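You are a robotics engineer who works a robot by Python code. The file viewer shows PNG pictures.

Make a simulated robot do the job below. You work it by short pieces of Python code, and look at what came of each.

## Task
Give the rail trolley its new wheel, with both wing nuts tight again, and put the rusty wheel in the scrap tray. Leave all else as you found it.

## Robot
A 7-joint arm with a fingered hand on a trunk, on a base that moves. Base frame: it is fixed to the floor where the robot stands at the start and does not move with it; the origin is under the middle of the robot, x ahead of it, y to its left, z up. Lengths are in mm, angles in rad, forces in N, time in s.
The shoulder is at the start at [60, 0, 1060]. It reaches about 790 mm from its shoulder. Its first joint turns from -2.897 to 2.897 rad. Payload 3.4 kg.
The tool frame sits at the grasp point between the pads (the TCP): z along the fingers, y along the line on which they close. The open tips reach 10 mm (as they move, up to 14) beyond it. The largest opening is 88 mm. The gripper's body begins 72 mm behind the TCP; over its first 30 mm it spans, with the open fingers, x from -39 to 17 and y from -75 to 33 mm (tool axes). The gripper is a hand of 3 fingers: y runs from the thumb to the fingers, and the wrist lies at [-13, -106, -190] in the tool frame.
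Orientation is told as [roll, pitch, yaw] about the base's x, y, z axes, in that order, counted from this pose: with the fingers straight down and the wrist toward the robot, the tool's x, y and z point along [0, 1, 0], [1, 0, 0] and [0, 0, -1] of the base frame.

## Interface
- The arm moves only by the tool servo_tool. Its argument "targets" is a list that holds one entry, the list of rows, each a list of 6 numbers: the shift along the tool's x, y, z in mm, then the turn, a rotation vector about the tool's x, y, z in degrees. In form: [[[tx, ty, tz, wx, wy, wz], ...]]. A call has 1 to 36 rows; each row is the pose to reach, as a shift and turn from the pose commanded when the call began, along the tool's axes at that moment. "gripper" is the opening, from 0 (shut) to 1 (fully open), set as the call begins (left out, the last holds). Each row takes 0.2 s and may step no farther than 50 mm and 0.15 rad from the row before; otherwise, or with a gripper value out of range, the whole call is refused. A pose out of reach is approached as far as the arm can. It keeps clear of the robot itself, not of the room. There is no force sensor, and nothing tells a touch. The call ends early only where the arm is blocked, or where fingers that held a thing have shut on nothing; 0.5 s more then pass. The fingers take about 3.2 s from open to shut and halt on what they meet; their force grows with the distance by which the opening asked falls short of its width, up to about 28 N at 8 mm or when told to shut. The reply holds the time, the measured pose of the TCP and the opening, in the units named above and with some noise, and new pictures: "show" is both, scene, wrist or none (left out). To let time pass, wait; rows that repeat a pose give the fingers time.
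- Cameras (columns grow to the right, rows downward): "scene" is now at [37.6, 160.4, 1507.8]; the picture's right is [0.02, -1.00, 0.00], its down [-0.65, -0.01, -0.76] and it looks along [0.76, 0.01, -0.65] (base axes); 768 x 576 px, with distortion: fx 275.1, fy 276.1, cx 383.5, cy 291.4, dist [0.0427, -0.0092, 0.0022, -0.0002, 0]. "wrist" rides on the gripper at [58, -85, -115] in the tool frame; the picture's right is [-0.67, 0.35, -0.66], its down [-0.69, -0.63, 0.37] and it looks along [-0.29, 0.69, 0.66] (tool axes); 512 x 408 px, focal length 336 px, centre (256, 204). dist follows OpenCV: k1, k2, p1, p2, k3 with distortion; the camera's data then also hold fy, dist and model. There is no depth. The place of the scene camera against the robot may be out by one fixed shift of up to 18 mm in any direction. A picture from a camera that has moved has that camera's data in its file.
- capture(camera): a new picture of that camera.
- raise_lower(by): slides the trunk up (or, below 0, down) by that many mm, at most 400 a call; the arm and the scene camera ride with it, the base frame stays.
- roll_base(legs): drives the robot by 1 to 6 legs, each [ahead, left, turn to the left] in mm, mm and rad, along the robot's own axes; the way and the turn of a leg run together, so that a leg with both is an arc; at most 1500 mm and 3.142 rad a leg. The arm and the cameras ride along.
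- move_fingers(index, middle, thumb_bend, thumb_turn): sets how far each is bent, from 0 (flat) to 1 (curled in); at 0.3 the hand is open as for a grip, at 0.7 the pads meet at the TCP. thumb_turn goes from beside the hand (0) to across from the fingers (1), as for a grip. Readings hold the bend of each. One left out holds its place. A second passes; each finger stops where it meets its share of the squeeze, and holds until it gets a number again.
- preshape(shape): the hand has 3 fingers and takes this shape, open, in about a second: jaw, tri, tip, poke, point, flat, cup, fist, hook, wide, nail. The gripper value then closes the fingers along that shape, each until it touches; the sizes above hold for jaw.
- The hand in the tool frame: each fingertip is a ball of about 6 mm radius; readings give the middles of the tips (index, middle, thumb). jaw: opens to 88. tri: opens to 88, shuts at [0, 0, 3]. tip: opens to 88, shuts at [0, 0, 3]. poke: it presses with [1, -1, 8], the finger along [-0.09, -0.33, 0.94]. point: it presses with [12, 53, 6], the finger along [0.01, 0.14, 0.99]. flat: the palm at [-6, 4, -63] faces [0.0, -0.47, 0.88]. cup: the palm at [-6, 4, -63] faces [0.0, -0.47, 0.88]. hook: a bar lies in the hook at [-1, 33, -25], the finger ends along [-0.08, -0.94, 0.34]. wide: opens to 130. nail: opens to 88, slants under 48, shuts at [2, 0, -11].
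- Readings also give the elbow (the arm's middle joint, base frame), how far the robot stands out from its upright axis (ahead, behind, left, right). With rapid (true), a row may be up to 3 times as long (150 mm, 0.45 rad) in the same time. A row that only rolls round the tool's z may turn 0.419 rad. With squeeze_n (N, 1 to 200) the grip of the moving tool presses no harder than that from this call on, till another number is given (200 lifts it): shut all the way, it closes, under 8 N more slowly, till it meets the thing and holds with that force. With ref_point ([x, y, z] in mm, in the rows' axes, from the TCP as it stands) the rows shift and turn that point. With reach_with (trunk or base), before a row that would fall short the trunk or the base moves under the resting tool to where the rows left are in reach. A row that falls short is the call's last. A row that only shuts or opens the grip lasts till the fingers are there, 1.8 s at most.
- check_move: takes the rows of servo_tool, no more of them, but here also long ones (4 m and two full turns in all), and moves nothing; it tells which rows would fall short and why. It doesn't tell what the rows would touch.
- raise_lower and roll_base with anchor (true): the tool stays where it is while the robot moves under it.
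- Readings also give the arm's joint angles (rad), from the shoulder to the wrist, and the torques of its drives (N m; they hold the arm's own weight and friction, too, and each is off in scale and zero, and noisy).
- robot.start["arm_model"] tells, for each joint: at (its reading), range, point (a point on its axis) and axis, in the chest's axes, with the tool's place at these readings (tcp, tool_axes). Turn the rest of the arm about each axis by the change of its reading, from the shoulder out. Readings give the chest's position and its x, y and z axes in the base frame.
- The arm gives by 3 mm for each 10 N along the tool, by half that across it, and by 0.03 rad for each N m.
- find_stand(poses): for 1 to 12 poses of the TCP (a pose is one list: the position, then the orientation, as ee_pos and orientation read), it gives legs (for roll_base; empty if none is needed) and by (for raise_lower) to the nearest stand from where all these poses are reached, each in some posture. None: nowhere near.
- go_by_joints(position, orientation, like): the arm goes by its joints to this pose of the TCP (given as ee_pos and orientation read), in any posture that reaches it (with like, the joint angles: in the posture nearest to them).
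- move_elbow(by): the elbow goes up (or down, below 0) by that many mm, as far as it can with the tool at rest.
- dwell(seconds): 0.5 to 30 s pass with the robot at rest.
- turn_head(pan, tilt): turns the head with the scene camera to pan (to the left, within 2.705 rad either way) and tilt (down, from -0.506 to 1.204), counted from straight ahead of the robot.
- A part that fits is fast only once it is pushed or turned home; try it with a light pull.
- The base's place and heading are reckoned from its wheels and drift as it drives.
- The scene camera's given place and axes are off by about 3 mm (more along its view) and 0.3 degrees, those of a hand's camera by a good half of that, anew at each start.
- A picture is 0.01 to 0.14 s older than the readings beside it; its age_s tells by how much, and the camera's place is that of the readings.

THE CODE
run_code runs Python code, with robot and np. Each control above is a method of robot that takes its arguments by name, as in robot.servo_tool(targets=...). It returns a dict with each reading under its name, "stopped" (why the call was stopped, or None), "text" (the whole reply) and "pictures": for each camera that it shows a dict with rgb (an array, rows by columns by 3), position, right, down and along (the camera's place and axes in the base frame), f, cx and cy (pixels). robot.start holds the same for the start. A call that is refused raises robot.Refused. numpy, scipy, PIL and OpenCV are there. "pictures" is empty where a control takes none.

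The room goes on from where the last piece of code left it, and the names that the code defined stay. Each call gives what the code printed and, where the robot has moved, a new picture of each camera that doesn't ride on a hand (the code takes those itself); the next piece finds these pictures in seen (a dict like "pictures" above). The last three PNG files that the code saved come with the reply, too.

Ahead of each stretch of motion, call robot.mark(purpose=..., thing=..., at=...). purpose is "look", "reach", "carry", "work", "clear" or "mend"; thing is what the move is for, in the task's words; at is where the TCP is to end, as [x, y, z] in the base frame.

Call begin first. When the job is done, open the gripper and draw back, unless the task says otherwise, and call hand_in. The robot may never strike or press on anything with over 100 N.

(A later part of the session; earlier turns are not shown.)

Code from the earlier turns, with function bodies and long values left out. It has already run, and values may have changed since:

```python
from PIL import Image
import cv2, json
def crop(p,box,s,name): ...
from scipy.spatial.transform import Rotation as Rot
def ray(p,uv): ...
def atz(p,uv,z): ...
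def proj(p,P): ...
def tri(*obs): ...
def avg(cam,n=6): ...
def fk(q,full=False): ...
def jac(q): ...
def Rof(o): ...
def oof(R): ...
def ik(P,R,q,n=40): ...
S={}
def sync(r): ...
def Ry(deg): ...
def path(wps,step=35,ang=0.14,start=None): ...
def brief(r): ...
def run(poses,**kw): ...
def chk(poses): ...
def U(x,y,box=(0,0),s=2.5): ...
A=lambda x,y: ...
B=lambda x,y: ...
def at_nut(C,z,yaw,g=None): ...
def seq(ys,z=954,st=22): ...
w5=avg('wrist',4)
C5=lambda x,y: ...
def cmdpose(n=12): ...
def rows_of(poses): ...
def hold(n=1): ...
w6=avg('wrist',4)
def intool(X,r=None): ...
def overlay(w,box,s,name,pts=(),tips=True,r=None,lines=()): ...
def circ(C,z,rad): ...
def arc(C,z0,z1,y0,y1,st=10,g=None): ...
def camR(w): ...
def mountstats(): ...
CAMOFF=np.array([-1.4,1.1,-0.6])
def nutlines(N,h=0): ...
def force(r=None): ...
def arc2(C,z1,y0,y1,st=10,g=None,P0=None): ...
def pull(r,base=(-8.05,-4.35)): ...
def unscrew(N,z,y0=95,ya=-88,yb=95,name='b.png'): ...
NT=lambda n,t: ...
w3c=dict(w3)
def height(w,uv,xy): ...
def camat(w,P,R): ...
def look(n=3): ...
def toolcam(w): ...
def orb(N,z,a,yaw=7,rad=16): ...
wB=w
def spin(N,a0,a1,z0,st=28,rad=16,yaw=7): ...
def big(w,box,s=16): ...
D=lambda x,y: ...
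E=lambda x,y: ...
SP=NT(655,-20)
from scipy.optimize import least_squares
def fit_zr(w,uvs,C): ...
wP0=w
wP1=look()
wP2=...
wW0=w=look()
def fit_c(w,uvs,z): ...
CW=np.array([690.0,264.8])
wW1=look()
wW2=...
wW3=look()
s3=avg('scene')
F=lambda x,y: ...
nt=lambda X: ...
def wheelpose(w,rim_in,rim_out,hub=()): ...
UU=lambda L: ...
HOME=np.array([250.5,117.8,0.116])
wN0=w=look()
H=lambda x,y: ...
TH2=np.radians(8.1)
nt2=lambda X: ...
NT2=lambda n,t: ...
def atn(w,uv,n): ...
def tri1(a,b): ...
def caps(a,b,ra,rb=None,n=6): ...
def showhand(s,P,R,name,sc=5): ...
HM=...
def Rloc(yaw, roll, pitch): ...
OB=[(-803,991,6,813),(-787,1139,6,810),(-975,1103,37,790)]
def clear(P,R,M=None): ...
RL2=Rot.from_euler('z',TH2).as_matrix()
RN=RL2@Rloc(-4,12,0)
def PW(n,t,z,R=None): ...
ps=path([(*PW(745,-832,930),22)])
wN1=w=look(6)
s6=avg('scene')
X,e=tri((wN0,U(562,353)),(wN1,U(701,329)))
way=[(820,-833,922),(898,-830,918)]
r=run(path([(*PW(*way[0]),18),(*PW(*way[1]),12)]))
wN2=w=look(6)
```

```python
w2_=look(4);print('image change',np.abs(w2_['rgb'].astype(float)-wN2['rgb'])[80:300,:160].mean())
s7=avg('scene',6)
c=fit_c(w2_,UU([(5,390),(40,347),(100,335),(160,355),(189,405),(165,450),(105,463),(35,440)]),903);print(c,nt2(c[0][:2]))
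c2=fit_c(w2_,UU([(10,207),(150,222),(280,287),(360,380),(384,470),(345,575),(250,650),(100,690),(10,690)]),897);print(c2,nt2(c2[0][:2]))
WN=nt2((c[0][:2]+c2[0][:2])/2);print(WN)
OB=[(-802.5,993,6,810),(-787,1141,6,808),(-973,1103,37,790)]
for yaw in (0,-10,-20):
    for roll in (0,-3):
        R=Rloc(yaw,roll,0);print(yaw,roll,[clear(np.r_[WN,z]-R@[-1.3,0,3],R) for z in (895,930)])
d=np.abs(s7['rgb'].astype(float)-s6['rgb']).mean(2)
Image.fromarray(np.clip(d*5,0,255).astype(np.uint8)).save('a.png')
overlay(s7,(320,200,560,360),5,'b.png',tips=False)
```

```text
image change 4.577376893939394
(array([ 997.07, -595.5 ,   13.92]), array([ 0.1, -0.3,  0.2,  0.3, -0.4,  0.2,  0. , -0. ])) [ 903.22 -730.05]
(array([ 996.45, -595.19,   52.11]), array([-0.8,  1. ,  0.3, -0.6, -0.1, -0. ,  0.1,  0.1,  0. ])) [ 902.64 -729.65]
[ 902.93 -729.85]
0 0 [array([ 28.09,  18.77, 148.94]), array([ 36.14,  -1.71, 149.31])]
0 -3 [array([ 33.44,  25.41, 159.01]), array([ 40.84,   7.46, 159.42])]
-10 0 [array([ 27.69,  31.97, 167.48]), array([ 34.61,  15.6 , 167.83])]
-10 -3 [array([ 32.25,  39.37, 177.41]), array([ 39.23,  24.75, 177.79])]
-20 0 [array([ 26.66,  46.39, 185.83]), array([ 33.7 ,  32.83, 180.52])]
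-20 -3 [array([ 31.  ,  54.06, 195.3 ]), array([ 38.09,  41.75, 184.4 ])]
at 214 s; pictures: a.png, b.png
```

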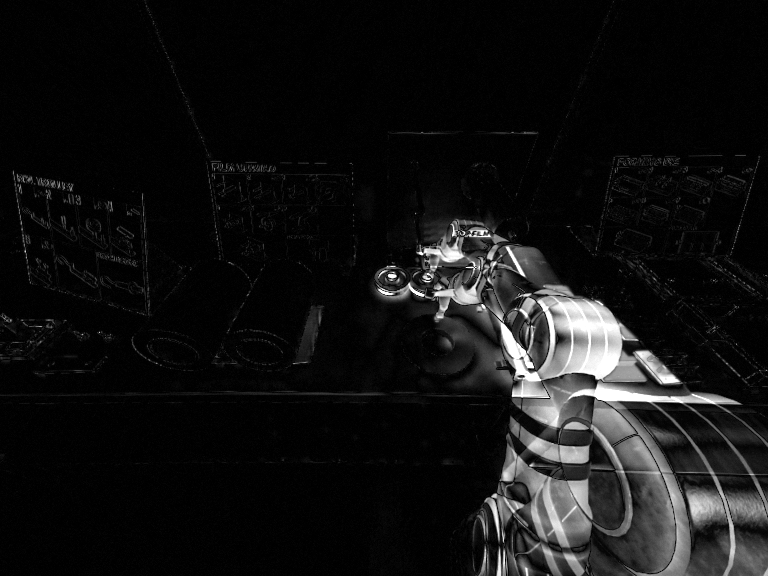

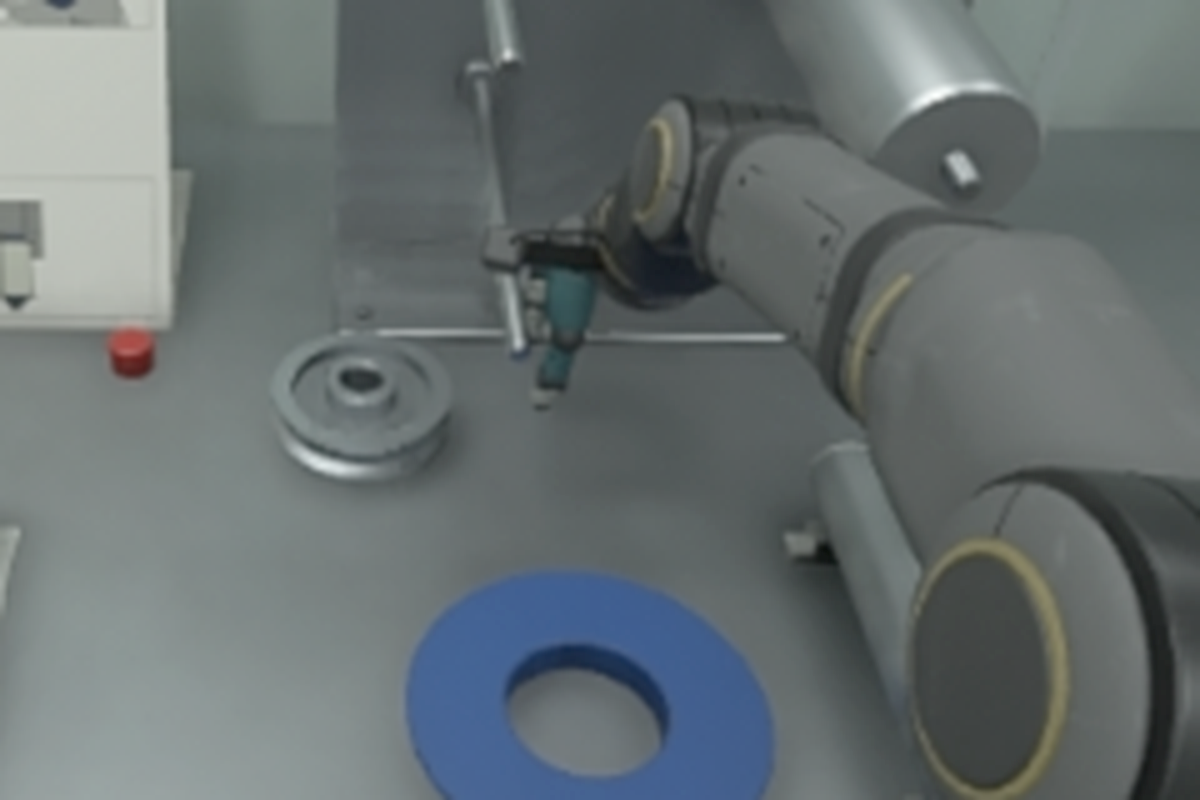

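```python
RN0=RN;RM=RL2@Rloc(-25,0,0)
wps=[(*PW(820,-833,922),16),(*PW(745,-832,928),20),(*PW(715,-795,930,RL2@Rloc(-10,8,0)),20),(*PW(730,-740,930,RL2@Rloc(-20,3,0)),20),(*PW(790,-716,926,RM),20),(*PW(870,-722,922,RM),18),(*PW(*WN,918,RM),10)]
ps=path(wps);chk(ps)
ch=np.array(r['chest position']);CA=np.array(r['chest axes']).T
q=np.array(r['joint angles']);cl=[]
for P,R in ps+path([PW(*WN,895,RM)],start=ps[-1]):
    q,e=ik(CA.T@(P-ch),CA.T@R,q);J=(fk(q,True)[2]@CA.T+ch)@RL2
    fa=np.array(caps(J[3],J[5],58,50,10))
    cl.append(np.r_[clear(RL2.T@P,RL2.T@R),clear(np.zeros(3),np.eye(3),fa)])
cl=np.array(cl);print(cl[::3],cl.min(0),q,len(ps))
```

```text
every row is in reach
fingertips at the last pose, as now bent (base frame): [[1029.0, -598.0, 919.0], [1024.0, -611.0, 919.0], [968.0, -585.0, 920.0]]
[[ 17.85  49.33  17.67  82.24  44.96  14.03]
 [ 20.48  75.21  40.6  104.57  70.85  37.48]
 [ 20.   111.58  73.27 140.91 110.87  81.32]
 [ 34.4  124.16 101.48 174.94 144.77 134.11]
 [ 47.43 122.38 144.57 184.91 148.77 186.3 ]
 [ 44.08 116.74 178.95 177.21 132.56 219.32]
 [ 46.98 105.28 194.67 157.32 106.42 209.44]
 [ 40.04  74.88 192.15 129.69  71.53 179.21]
 [ 35.06  53.78 189.06 109.54  45.15 157.3 ]
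 [ 28.51  44.35 184.78  95.78  30.47 145.07]] [17.85 44.35 17.67 80.12 30.47 14.03] [ 0.06  0.87  0.78  1.07 -1.19  1.13  1.25] 28
at 214 s; pictures: scene
```

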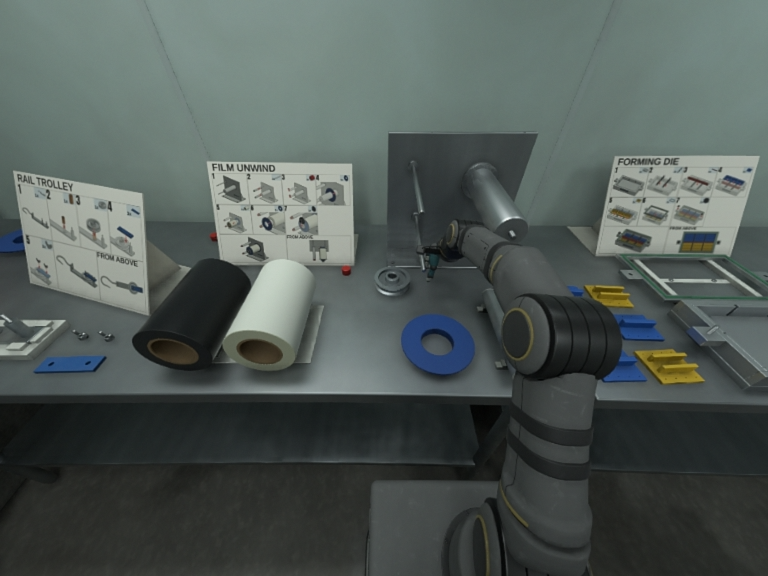

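```python
robot.mark(purpose='mend',thing='new wheel',at=[float(x) for x in PW(*WN,918,RM)[0]])
r=run(ps)
wN3=w=look(6);C=NT2(*WN);overlay(w,(0,0,512,408),2.5,'b.png',tips=False,lines=[circ(C,903,13.9),circ(C,897,52.3),circ(C,897,41.4)])
overlay(w,(160,220,280,340),9,'a.png',tips=False,lines=[circ(C,903,13.9)])
```

```text
t 220.5 pos [999.5, -593.7, 920.4] yaw -16.9 err [ 2.36  0.4  -0.6 ] [-0.07 -0.04 -0.  ] open 48.8 stop None
   tips [[5.2, 31.1, 3.0], [-8.8, 30.4, 2.1], [-0.4, -30.4, 2.6]] q [0.037, 0.845, 0.757, 1.007, -1.138, 1.169, 1.187] tau [-0.26, -11.51, 2.4, -4.29, -0.44, -0.28, 0.0]
at 220 s; pictures: scene, b.png, a.png
```

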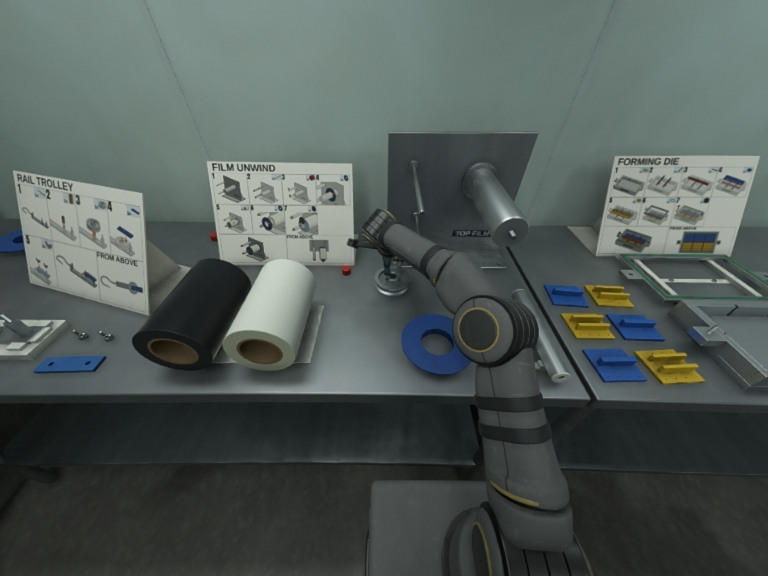

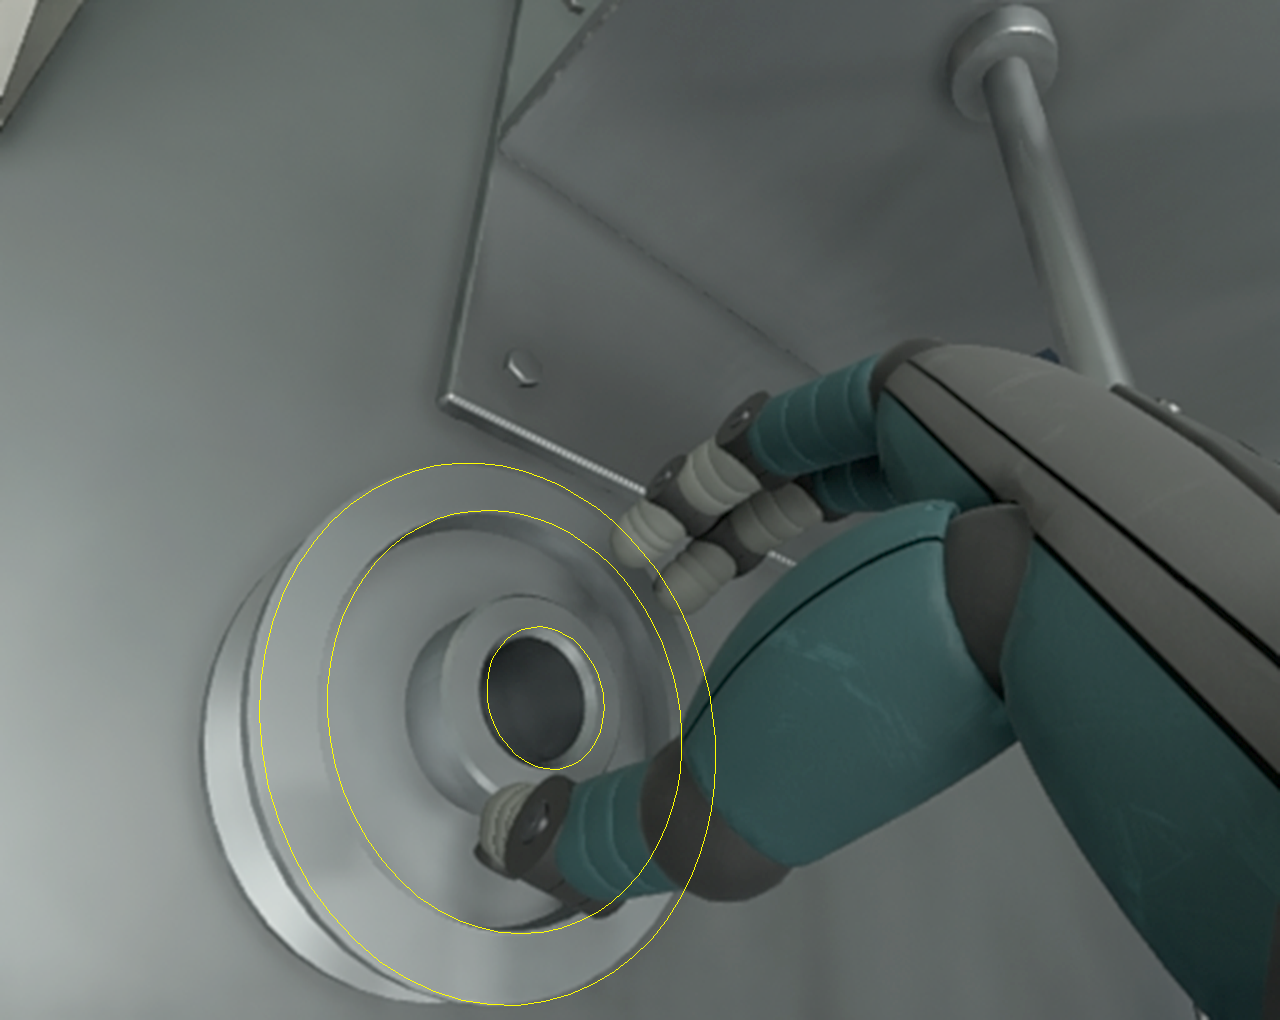

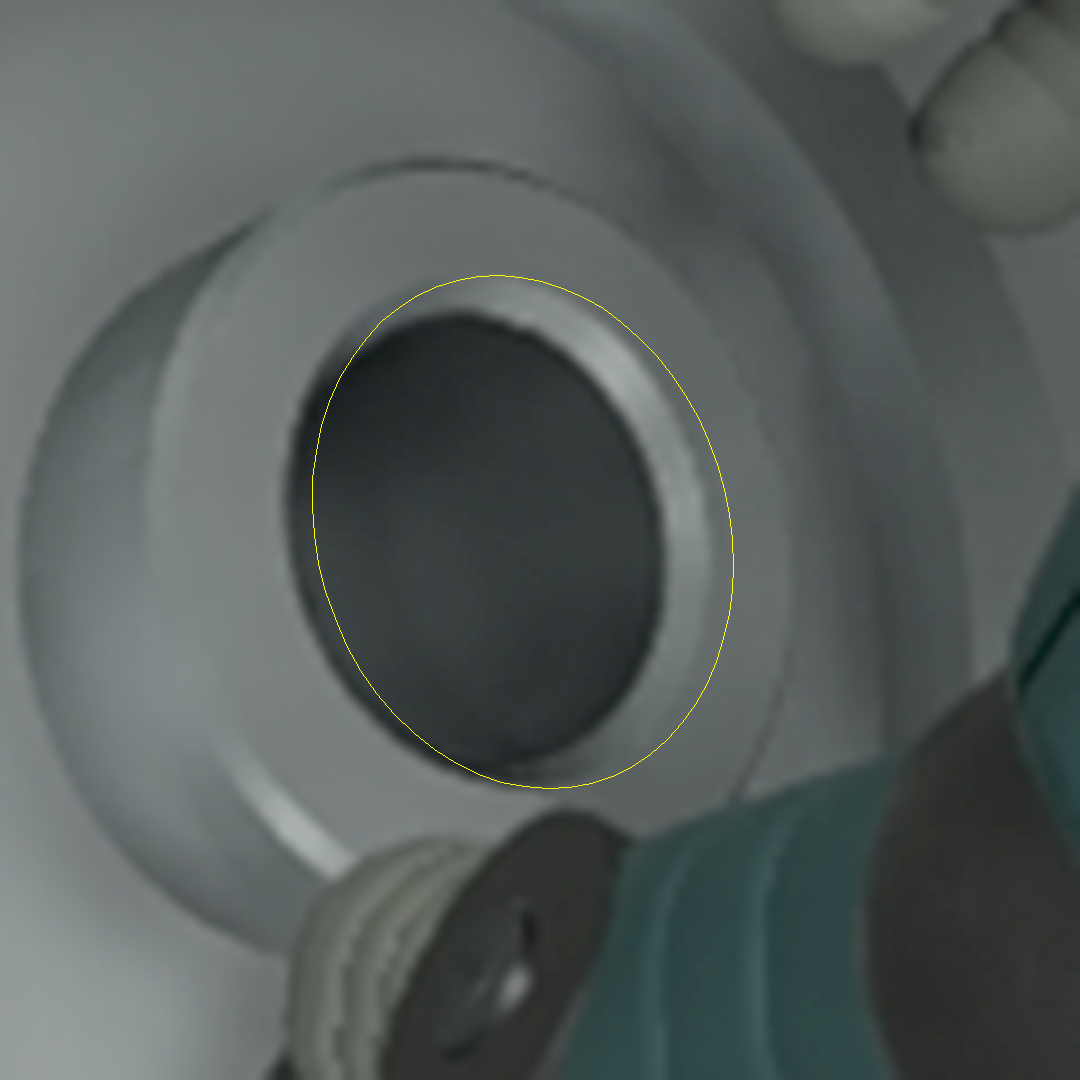

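```python
K=lambda L:[U(x,y,(160,220),9) for x,y in L]
c=fit_c(w,K([(284,500),(310,370),(390,290),(480,274),(600,335),(690,470),(712,600),(670,725),(560,786),(440,755),(330,640)]),903);print(c)
C=c[0][:2];WN=nt2(C);print(WN)
r=run(path([(*PW(*WN,908,RM),6),(*PW(*WN,895,RM),5)]))
r=run(hold(1),gripper=0,squeeze_n=22)
wN4=w=look(4);overlay(w,(0,0,512,408),2.5,'a.png',tips=False)
if r['opening']>27 and not r['stopped']:
    robot.mark(purpose='carry',thing='new wheel',at=[*map(float,CW),928])
    r=run(path([(*PW(WN[0]-3,WN[1]+2,915,RM),5)]))
    wN5=w=look(4);overlay(w,(0,0,512,408),2.5,'b.png',tips=False)
```

```text
(array([ 996.2 , -593.87,   13.78]), array([ 0.2,  0.4,  0.3,  0.1, -0.6, -0.4,  0.3,  0.7,  0.1, -0.5, -0.6]))
[ 902.58 -728.31]
t 221.9 pos [997.3, -590.1, 898.4] yaw -16.8 err [0.72 2.52 0.4 ] [-0.1  -0.15  0.11] open 48.8 stop None
   tips [[5.2, 31.1, 3.0], [-8.8, 30.4, 2.1], [-0.4, -30.4, 2.6]] q [0.054, 0.869, 0.778, 1.058, -1.192, 1.14, 1.246] tau [-0.03, -11.36, 2.56, -3.79, -0.4, -0.27, 0.08]
t 223.4 pos [997.7, -589.7, 898.1] yaw -16.8 err [1.12 2.92 0.1 ] [ 0.01 -0.18  0.11] open 31.3 stop None
   tips [[5.6, 23.1, 2.9], [-8.6, 23.8, 3.0], [0.7, -22.1, 2.3]] q [0.054, 0.871, 0.778, 1.056, -1.192, 1.138, 1.246] tau [0.28, -11.6, 2.61, -4.12, -0.32, 0.2, -0.02]
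t 225.8 pos [993.3, -589.7, 918.6] yaw -16.9 err [-0.03  1.36  0.6 ] [ 0.04 -0.07 -0.  ] open 30.4 stop None
   tips [[5.6, 23.1, 2.9], [-8.6, 23.8, 3.0], [-0.4, -23.5, 1.5]] q [0.051, 0.838, 0.787, 1.04, -1.164, 1.173, 1.216] tau [0.51, -17.25, 4.13, -6.75, -1.08, -0.69, 0.14]
at 226 s; pictures: scene, a.png, b.png
```

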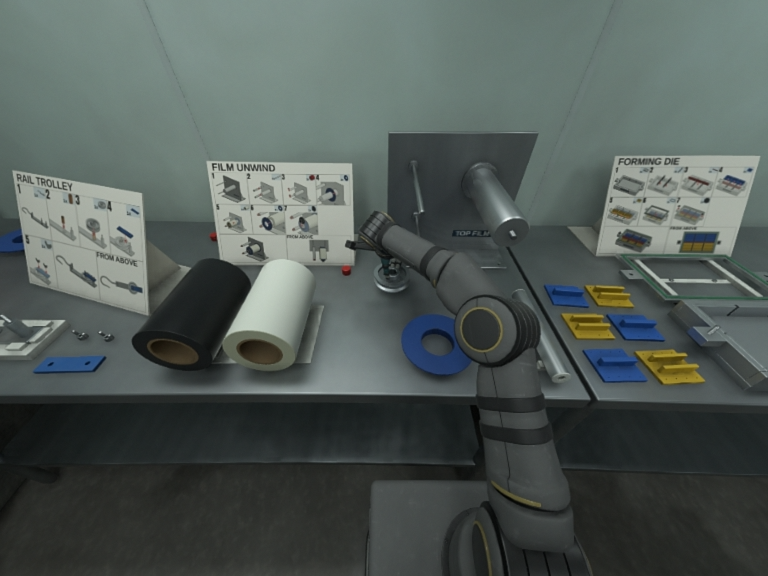

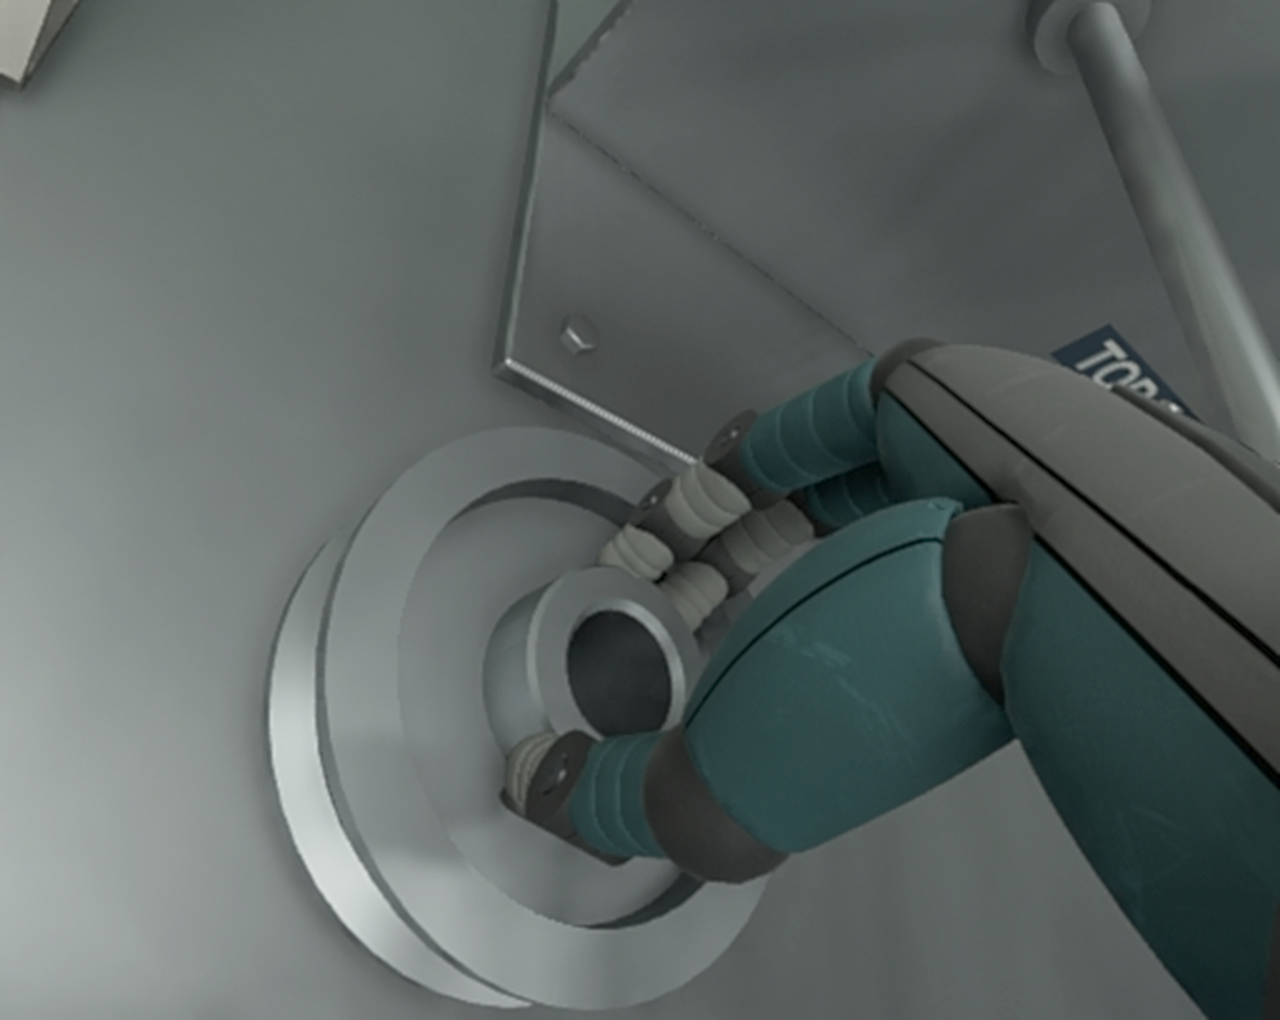

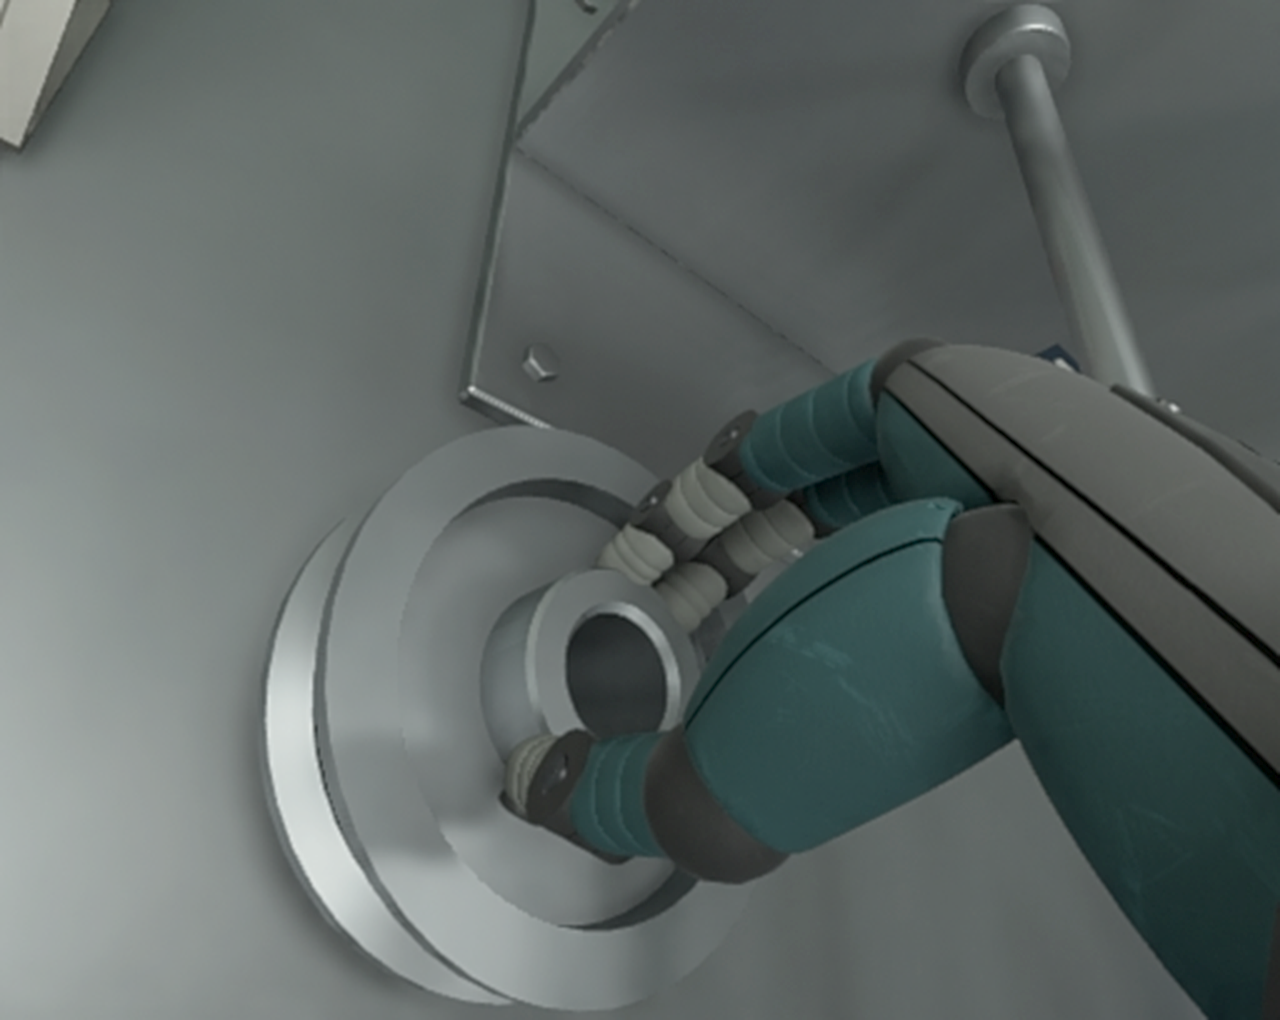

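```python
r=run(path([(*PW(860,-718,928,RM),12),(*PW(780,-715,955,RL2@Rloc(-20,0,0)),20),(*PW(700,-740,1020,RL2@Rloc(-8,0,0)),22),(*PW(685,-765,1058,RL2@Rloc(0,0,0)),14)]))
wN6=w=look(4)
Image.fromarray(np.hstack([big(x,(180,190,310,350),4) for x in (wN4,wN5,wN6)])).save('a.png')
s8=avg('scene',6);overlay(s8,(0,300,140,400),8,'b.png',tips=False)
pl=(atz(s8,(53.5,363.5),869)+atz(s8,(88,362.5),869))/2
print('plate now',nt2(pl),'robot',nt2(np.array(r['chest position'])),'edge',nt2(atz(s8,(20,392),861)),nt2(atz(s8,(500,397.5),861)))
print('old: plate',nt(SP),'robot',nt(HOME[:2]),'edge',nt(atz(s3,(160,389.5),861)),nt(atz(s3,(540,387.5),861)))
```

```text
t 230.6 pos [784.8, -660.0, 1061.8] yaw 8.3 err [-0.97 -0.44  0.8 ] [-0.06 -0.36  0.15] open 29.7 stop None
   tips [[6.0, 22.1, 4.2], [-8.6, 23.8, 3.0], [-0.4, -23.5, 1.5]] q [0.41, -0.354, 0.585, 1.857, 0.075, 0.941, 0.192] tau [0.26, -3.84, -1.67, -8.49, -0.16, -1.47, 0.11]
plate now [639.51 -36.3  869.  ] robot [ 262.02 -874.34  958.9 ] edge [578.55  18.25 861.  ] [ 568.36 -949.1   861.  ]
old: plate [655. -20.] robot [262.69  87.31] edge [587.52 705.68 861.  ] [589.48 -78.55 861.  ]
at 231 s; pictures: scene, a.png, b.png
```

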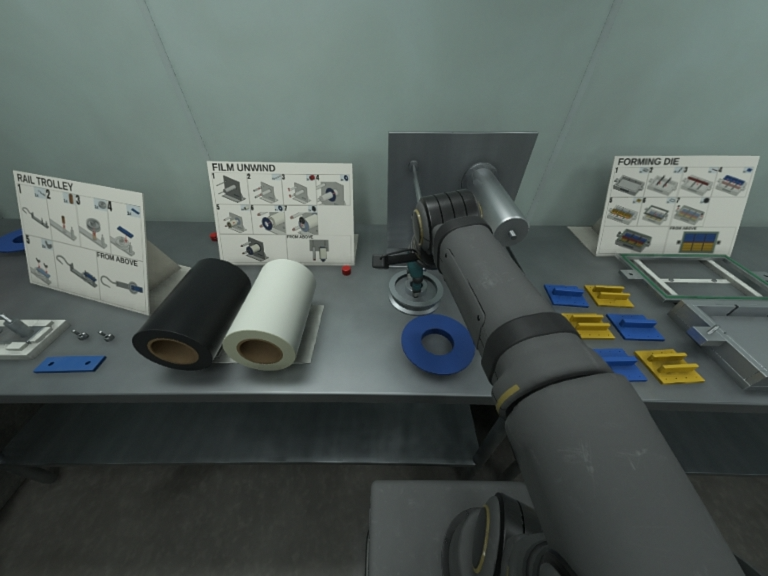

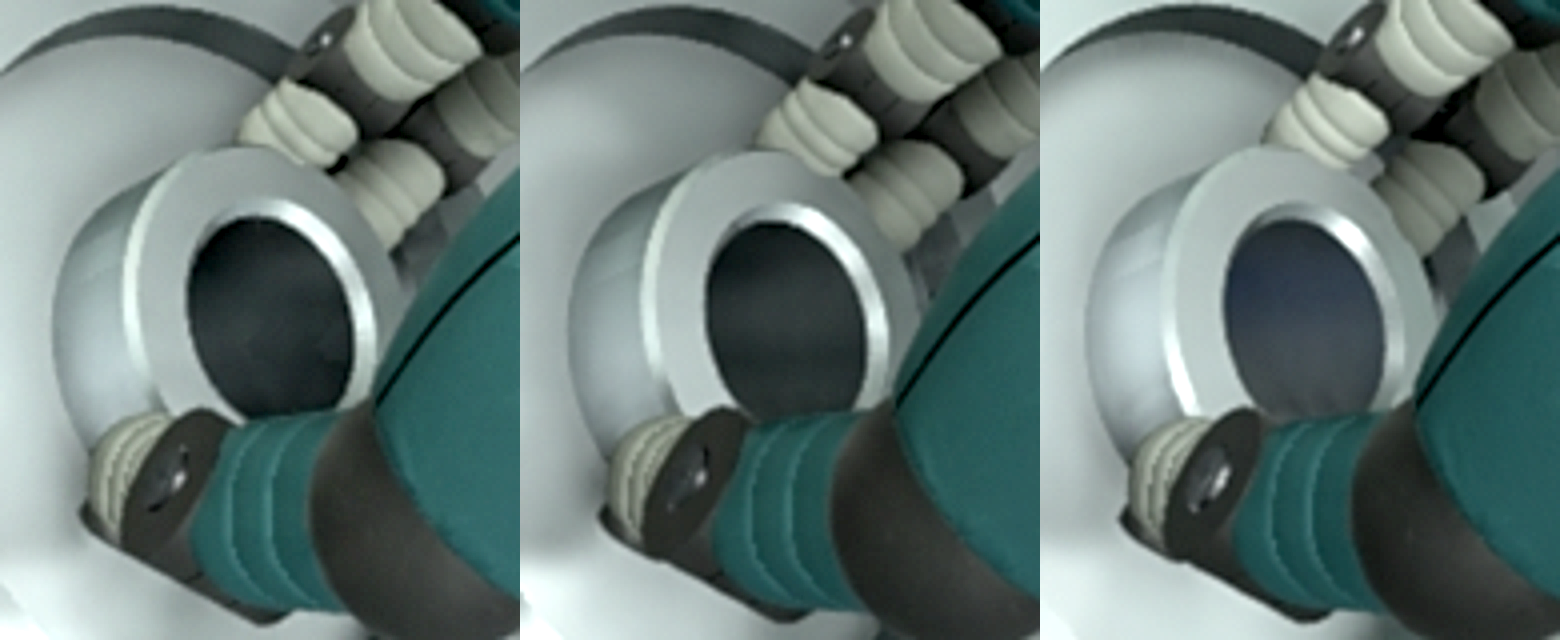

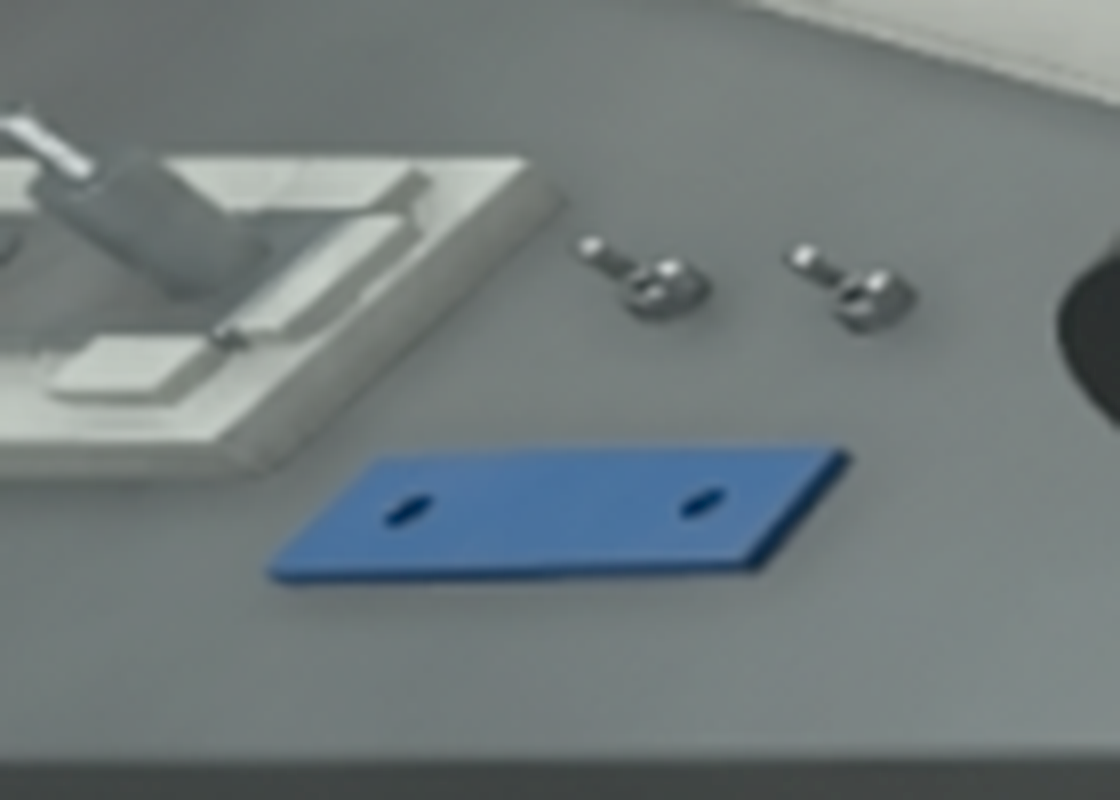

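```python
r=robot.roll_base(legs=[[-8,955,-0.008]]);print(r['text']);S['r']=r
S['P'],S['R']=cmdpose(20);print(S['P'],np.degrees(oof(S['R'])))
wN7=w=look();overlay(w,(0,0,512,408),2.5,'b.png',tips=False)
s9=avg('scene',8)
overlay(s9,(310,260,550,400),5,'a.png',tips=False)
```

```text
time_s: 235.9
ee_pos: [649.8, 292.3, 1060.7]
orientation: [-0.003, -0.004, 0.133]
opening: 29.7
shape: jaw
bend: [0.55, 0.54, 0.55, 1.0]
fingertips: [[6.0, 22.1, 4.2], [-8.6, 23.8, 3.0], [-0.4, -23.5, 1.5]]
joint angles: [0.412, -0.353, 0.586, 1.859, 0.073, 0.939, 0.192]
joint torques: [0.04, -4.04, -1.97, -8.77, -0.13, -1.4, 0.11]
elbow: [253.1, 170.3, 1216.6]
trunk travel left (down, up): [-433.0, 157.0]
robot x, y, heading: [250.6, 125.2, 0.145]
stands out: [476.0, 276.0, 279.0, 262.0]
chest position: [247.7, 127.7, 958.6]
chest axes: [[0.9899, 0.1419, 0.0001], [-0.1419, 0.9899, -0.001], [-0.0002, 0.001, 1.0]]
head pan, tilt: [0.002, 0.75]
[ 650.32  293.02 1061.72] [-0.13 -0.62  7.6 ]
at 236 s; pictures: scene, b.png, a.png
```

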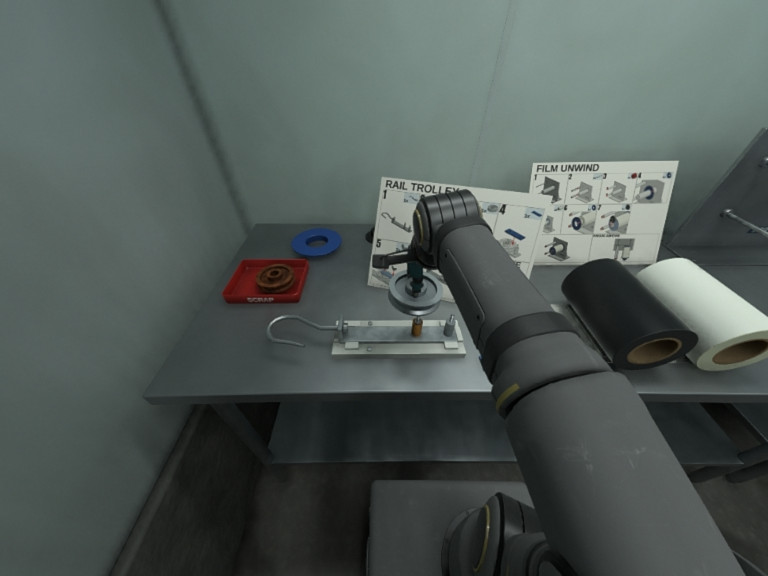

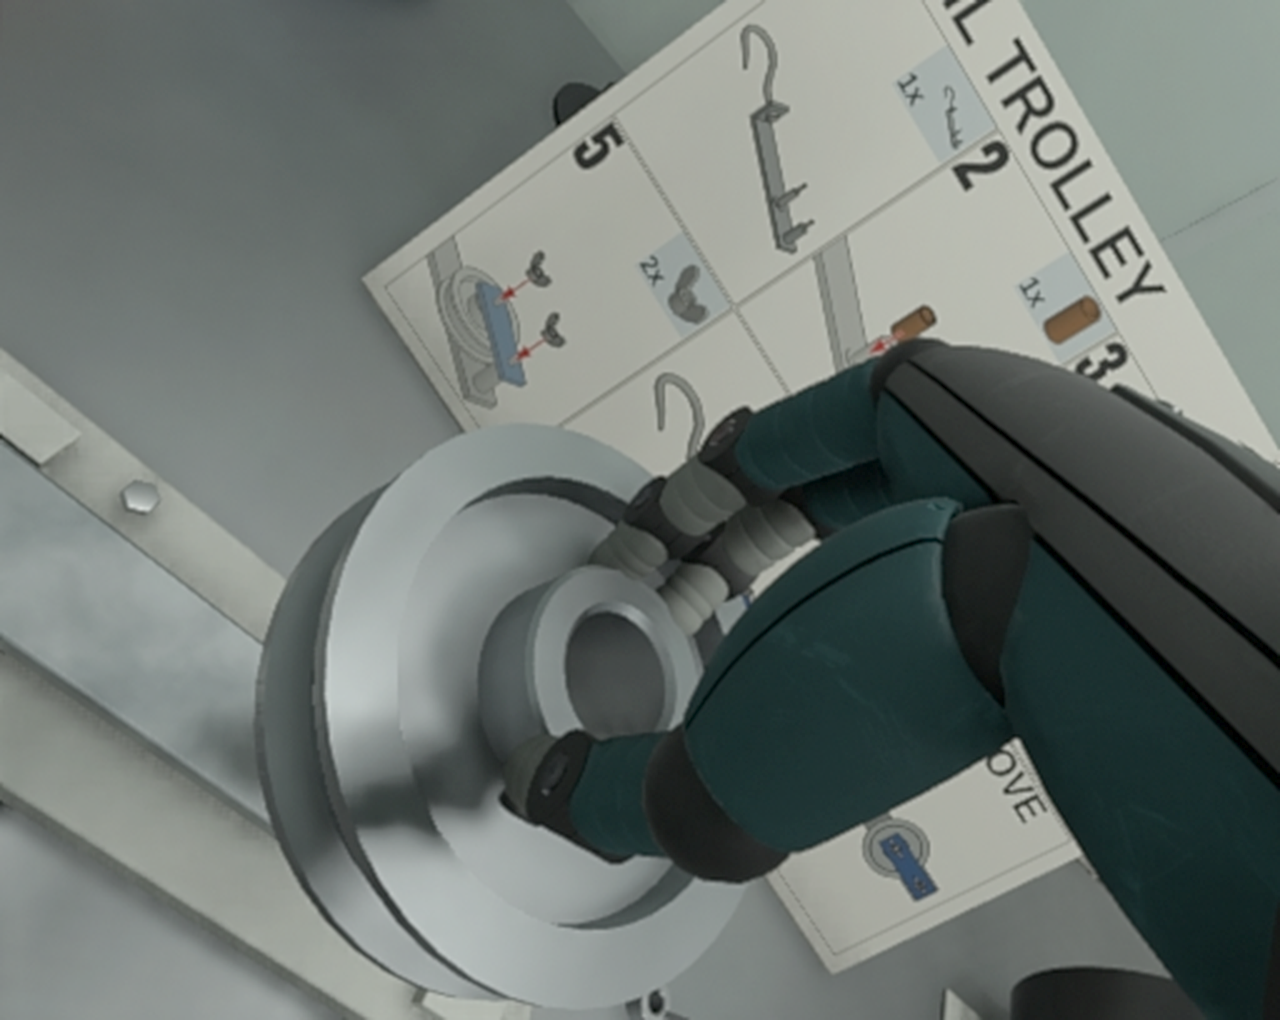

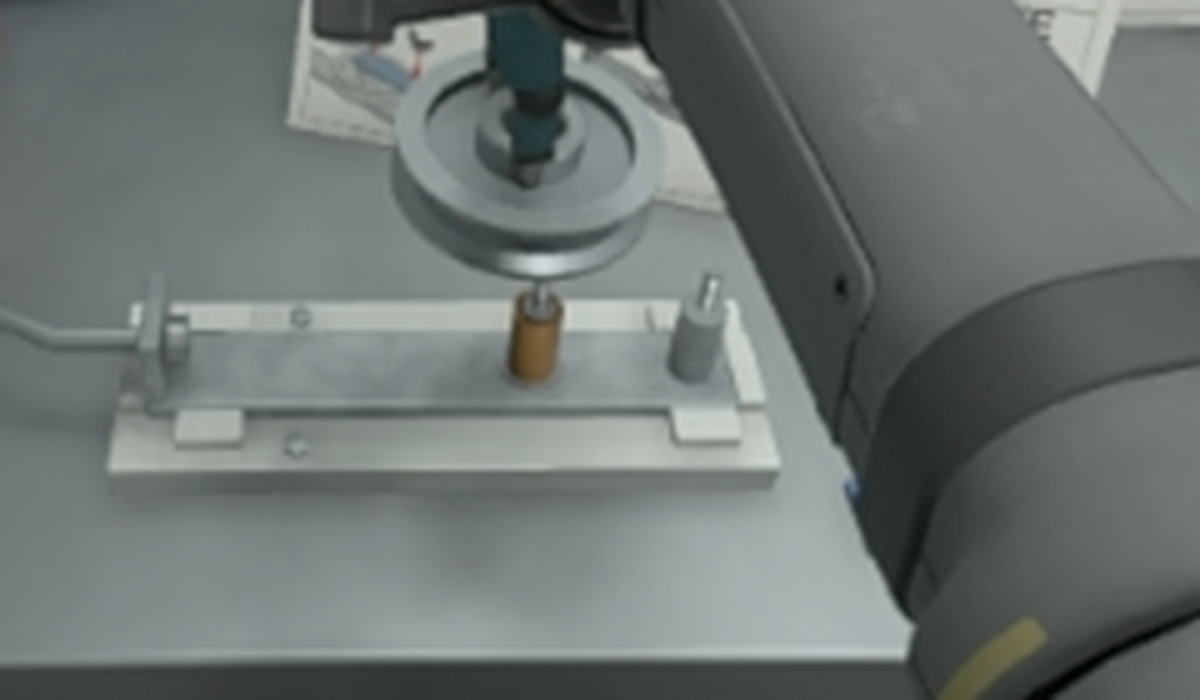

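```python
sift=cv2.SIFT_create(contrastThreshold=0.02)
def feats(w):
    g=cv2.cvtColor(w['rgb'],cv2.COLOR_RGB2GRAY);g=cv2.resize(g,None,fx=2,fy=2,interpolation=cv2.INTER_CUBIC)
    g=np.clip(g*(200./np.percentile(g,98)),0,255).astype(np.uint8)
    k,d=sift.detectAndCompute(g,None);return np.array([x.pt for x in k])/2-.375,d
def match(d1,d2):
    m=cv2.BFMatcher().knnMatch(d1,d2,k=2);return [(a.queryIdx,a.trainIdx) for a,b in m if a.distance<.78*b.distance]
def lowered(w,dz): q=dict(w);q['position']=w['position']+[0,0,dz];return q
w5c=dict(w5);w5c['position']=w5['position']+CAMOFF
w6c=dict(w6);w6c['position']=w6['position']+CAMOFF
VW=[wW0,wW1,lowered(wW2,-2),lowered(wW3,-2),wB,wP0,wP1,wP2,w5c,w6c,w3c]
FS=[feats(x) for x in VW]
par={}
def find(a):
    while par.setdefault(a,a)!=a: a=par[a]
    return a
for i in range(len(VW)):
    for j in range(i):
        for a,b in match(FS[i][1],FS[j][1]):
            if np.linalg.norm(FS[i][0][a]-FS[j][0][b])<2: continue
            X,e=tri((VW[i],FS[i][0][a]),(VW[j],FS[j][0][b]))
            if max(e)<2: par[find((i,a))]=find((j,b))
tr={}
for k in list(par): tr.setdefault(find(k),[]).append(k)
TR=[]
for L in tr.values():
    if len(L)<4 or len({i for i,a in L})<len(L): continue
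    X,e=tri(*[(VW[i],FS[i][0][a]) for i,a in L]);x=nt(X)
    base=np.ptp([VW[i]['position'] for i,a in L],axis=0)
    if max(e)<3.5 and np.linalg.norm(base)>45 and ((x[0]>790 and x[0]<1120 and x[2]>855) or (660<x[0]<770 and x[1]>70 and 870<x[2]<895)): TR.append((X,[(i,FS[i][0][a]) for i,a in L],np.array([FS[i][1][a] for i,a in L])))
print(len(TR),sum(nt(t[0])[0]<790 for t in TR))
# zooms for hand-picked points
def tile(items,h=14,s=10):
    ims=[]
    for w_,(x,y) in items:
        cx,cy=int(x/2.5),int(y/2.5);ims.append(big(w_,(cx-h,cy-h,cx+h,cy+h),s));print((cx-h,cy-h),end=' ')
    print();return np.hstack(ims)
Image.fromarray(np.vstack([tile([(wW0,(143,332)),(wW1,(184,248)),(wW3,(110,382)),(wB,(133,308)),(wN7,(140,497))]),tile([(wW0,(60,235)),(wW1,(91,132)),(wW3,(36,287)),(wB,(57,217)),(wN7,(79,435))]),tile([(wW0,(592,678)),(wW2,(614,676)),(wP0,(441,540)),(wP1,(504,497)),(wB,(532,613))])])).save('a.png')
```

```text
396 15
(43, 118) (59, 85) (30, 138) (39, 109) (42, 184) 
(10, 80) (22, 38) (0, 100) (8, 72) (17, 160) 
(222, 257) (231, 256) (162, 202) (187, 184) (198, 231)
at 236 s; pictures: a.png
```

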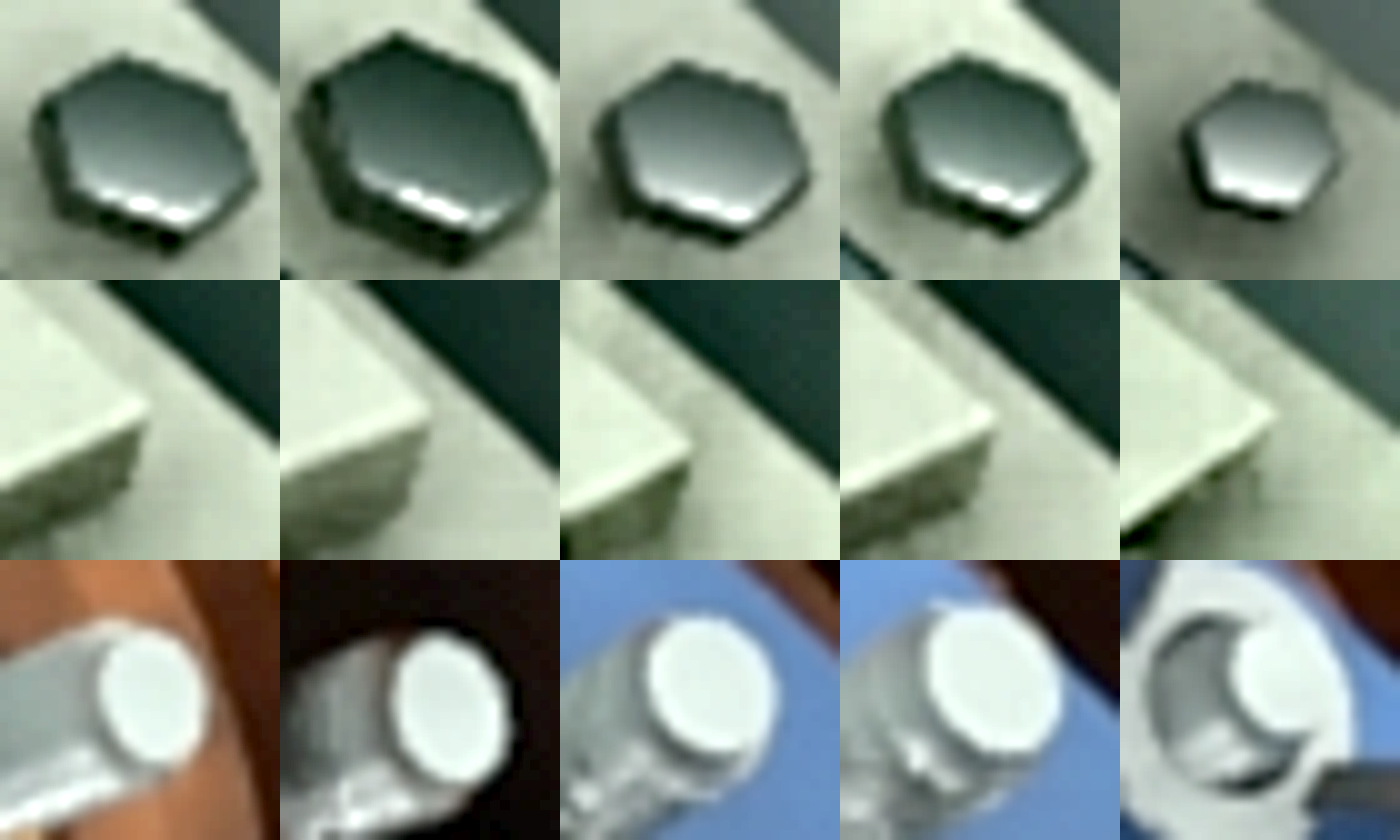

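```python
from scipy.sparse import lil_matrix
Z=lambda box,x,y:U(x%280,y%280,box,10)
MAN={'bolt':[(0,Z((43,118),153,141)),(1,Z((59,85),435,130)),(3,Z((30,138),710,143)),(4,Z((39,109),995,137))],
 'block':[(0,Z((10,80),148,408)),(1,Z((22,38),428,415)),(3,Z((0,100),690,446)),(4,Z((8,72),994,415))],
 'stud1':[(0,Z((222,257),153,698)),(2,Z((231,256),450,708)),(5,Z((162,202),711,687)),(6,Z((187,184),993,680)),(4,Z((198,231),1286,672)),(8,U(234,414)),(9,U(265,345)),(10,A(212,306))],
 'stud2':[(8,C5(466,515)),(9,U(587,598,(170,190),8)),(10,A(1180,410)),(1,U(1004,901))]}
pts=[t[1] for t in TR]+list(MAN.values());X0=np.array([tri(*[(VW[i],uv) for i,uv in L])[0] for L in pts])
oi=np.array([i for L in pts for i,uv in L]);oj=np.array([j for j,L in enumerate(pts) for _ in L]);ouv=np.array([uv for L in pts for i,uv in L])
CP=np.array([v['position'] for v in VW]);CR=np.array([camR(v) for v in VW]);nc=len(VW)
wt=np.where(oj>=len(TR),4.,2.)
def res(x):
    c=x[:6*nc].reshape(nc,6);X=X0+x[6*nc:].reshape(-1,3)
    R=Rot.from_rotvec(c[:,3:]/200).as_matrix()@CR
    v=np.einsum('nij,ni->nj',R[oi],X[oj]-(CP+c[:,:3])[oi])
    e=(v[:,:2]/v[:,2:]*336.3+[256,204]-ouv)*wt[:,None]
    return np.r_[e.ravel(),(c/np.array([.8,.8,.8,.5,.5,.5])).ravel()]
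Sp=lil_matrix((2*len(oi)+6*nc,6*nc+3*len(pts)))
for k,(i,j) in enumerate(zip(oi,oj)): Sp[2*k:2*k+2,6*i:6*i+6]=1;Sp[2*k:2*k+2,6*nc+3*j:6*nc+3*j+3]=1
for k in range(6*nc): Sp[2*len(oi)+k,k]=1
sol=least_squares(res,np.zeros(Sp.shape[1]),jac_sparsity=Sp,loss='soft_l1',x_scale='jac',max_nfev=150)
print(sol.x[:6*nc].reshape(nc,6),np.median(np.abs(sol.fun))/2)
XM=X0+sol.x[6*nc:].reshape(-1,3);MX=dict(zip(MAN,XM[len(TR):]));print(MX)
MD=np.vstack([t[2] for t in TR]);MI=np.concatenate([[j]*len(t[2]) for j,t in enumerate(TR)])
def locate(w,man={},T0=None):
    # returns map->current transform (R,t)
    uv,d=feats(w);mm=cv2.BFMatcher().knnMatch(d,MD,k=14);ii=[];jj=[]
    for m in mm:
        o=[x for x in m if MI[x.trainIdx]!=MI[m[0].trainIdx]]
        if not o or m[0].distance<.8*o[0].distance: ii.append(m[0].queryIdx);jj.append(MI[m[0].trainIdx])
    Kc=np.array([[336.3,0,256],[0,336.3,204],[0,0,1]])
    ok,rv,tv_,inl=cv2.solvePnPRansac(XM[jj],uv[ii],Kc,None,reprojectionError=1.5,iterationsCount=500)
    inl=inl[:,0];X=np.vstack([XM[jj][inl]]+[MX[k] for k in man]);u=np.vstack([uv[ii][inl]]+[man[k] for k in man]);wg=np.r_[np.ones(len(inl))*1.5,np.ones(len(man))*5]
    c=MX['stud1']
    def f(x):
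        Y=(X-c)@Rot.from_rotvec(x[3:]/200).as_matrix().T+c+x[:3]
        return np.r_[((proj(w,Y)-u)*wg[:,None]).ravel(),x[3]/.7,x[4]/.7]
    s=least_squares(f,np.zeros(6),loss='soft_l1');R=Rot.from_rotvec(s.x[3:]/200).as_matrix()
    print('inliers',len(inl),'res',np.median(np.abs(s.fun))/1.5,'shift',s.x[:3],'rot',np.degrees(s.x[3:]/200),'man',s.fun[2*len(inl):-2]/5)
    return lambda P:R@(np.array(P)-c)+c+s.x[:3],R
Tm,Rm=locate(wN7,{'bolt':Z((42,184),1265,146),'block':Z((17,160),1275,412)})
print(Tm(MX['stud1']),Tm(MX['stud2']),'scene',atz(s9,U(712,277,(310,260),5),957.6))
overlay(wN7,(90,155,330,408),5,'a.png',tips=False)
```

```text
[[-0.79  0.41 -1.51 -0.43  0.18 -0.42]
 [ 0.13  0.4  -0.26 -0.1   0.21  0.02]
 [ 1.48  0.76  0.83 -0.3   0.25 -0.23]
 [ 0.78  0.27  0.14 -0.2   0.09 -0.15]
 [-0.48 -0.13 -0.43 -0.32 -0.49 -0.67]
 [-0.34 -0.28  0.14  0.12  0.13 -0.08]
 [-0.25 -0.64 -0.19  0.22  0.18 -0.11]
 [ 0.2  -0.25  0.07  0.3   0.1   0.07]
 [ 0.15  1.33  0.51  0.09 -0.34  0.7 ]
 [ 0.11 -0.37  0.89  0.2  -0.29  0.78]
 [-0.33 -2.28 -0.54  0.37 -0.15  0.76]] 0.08863695914273251
{'bolt': array([712.03, 378.5 , 888.57]), 'block': array([711.5 , 404.45, 891.54]), 'stud1': array([687.71, 265.6 , 960.59]), 'stud2': array([696.39, 192.15, 961.5 ])}
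inliers 103 res 0.13040399924909707 shift [-17.39  12.01   2.01] rot [ 0.1  -0.18  1.82] man [ 0.16  0.06 -0.16 -0.13]
[670.32 277.61 962.6 ] [681.32 204.47 963.42] scene [681.45 200.13 957.6 ]
at 236 s; pictures: a.png
```

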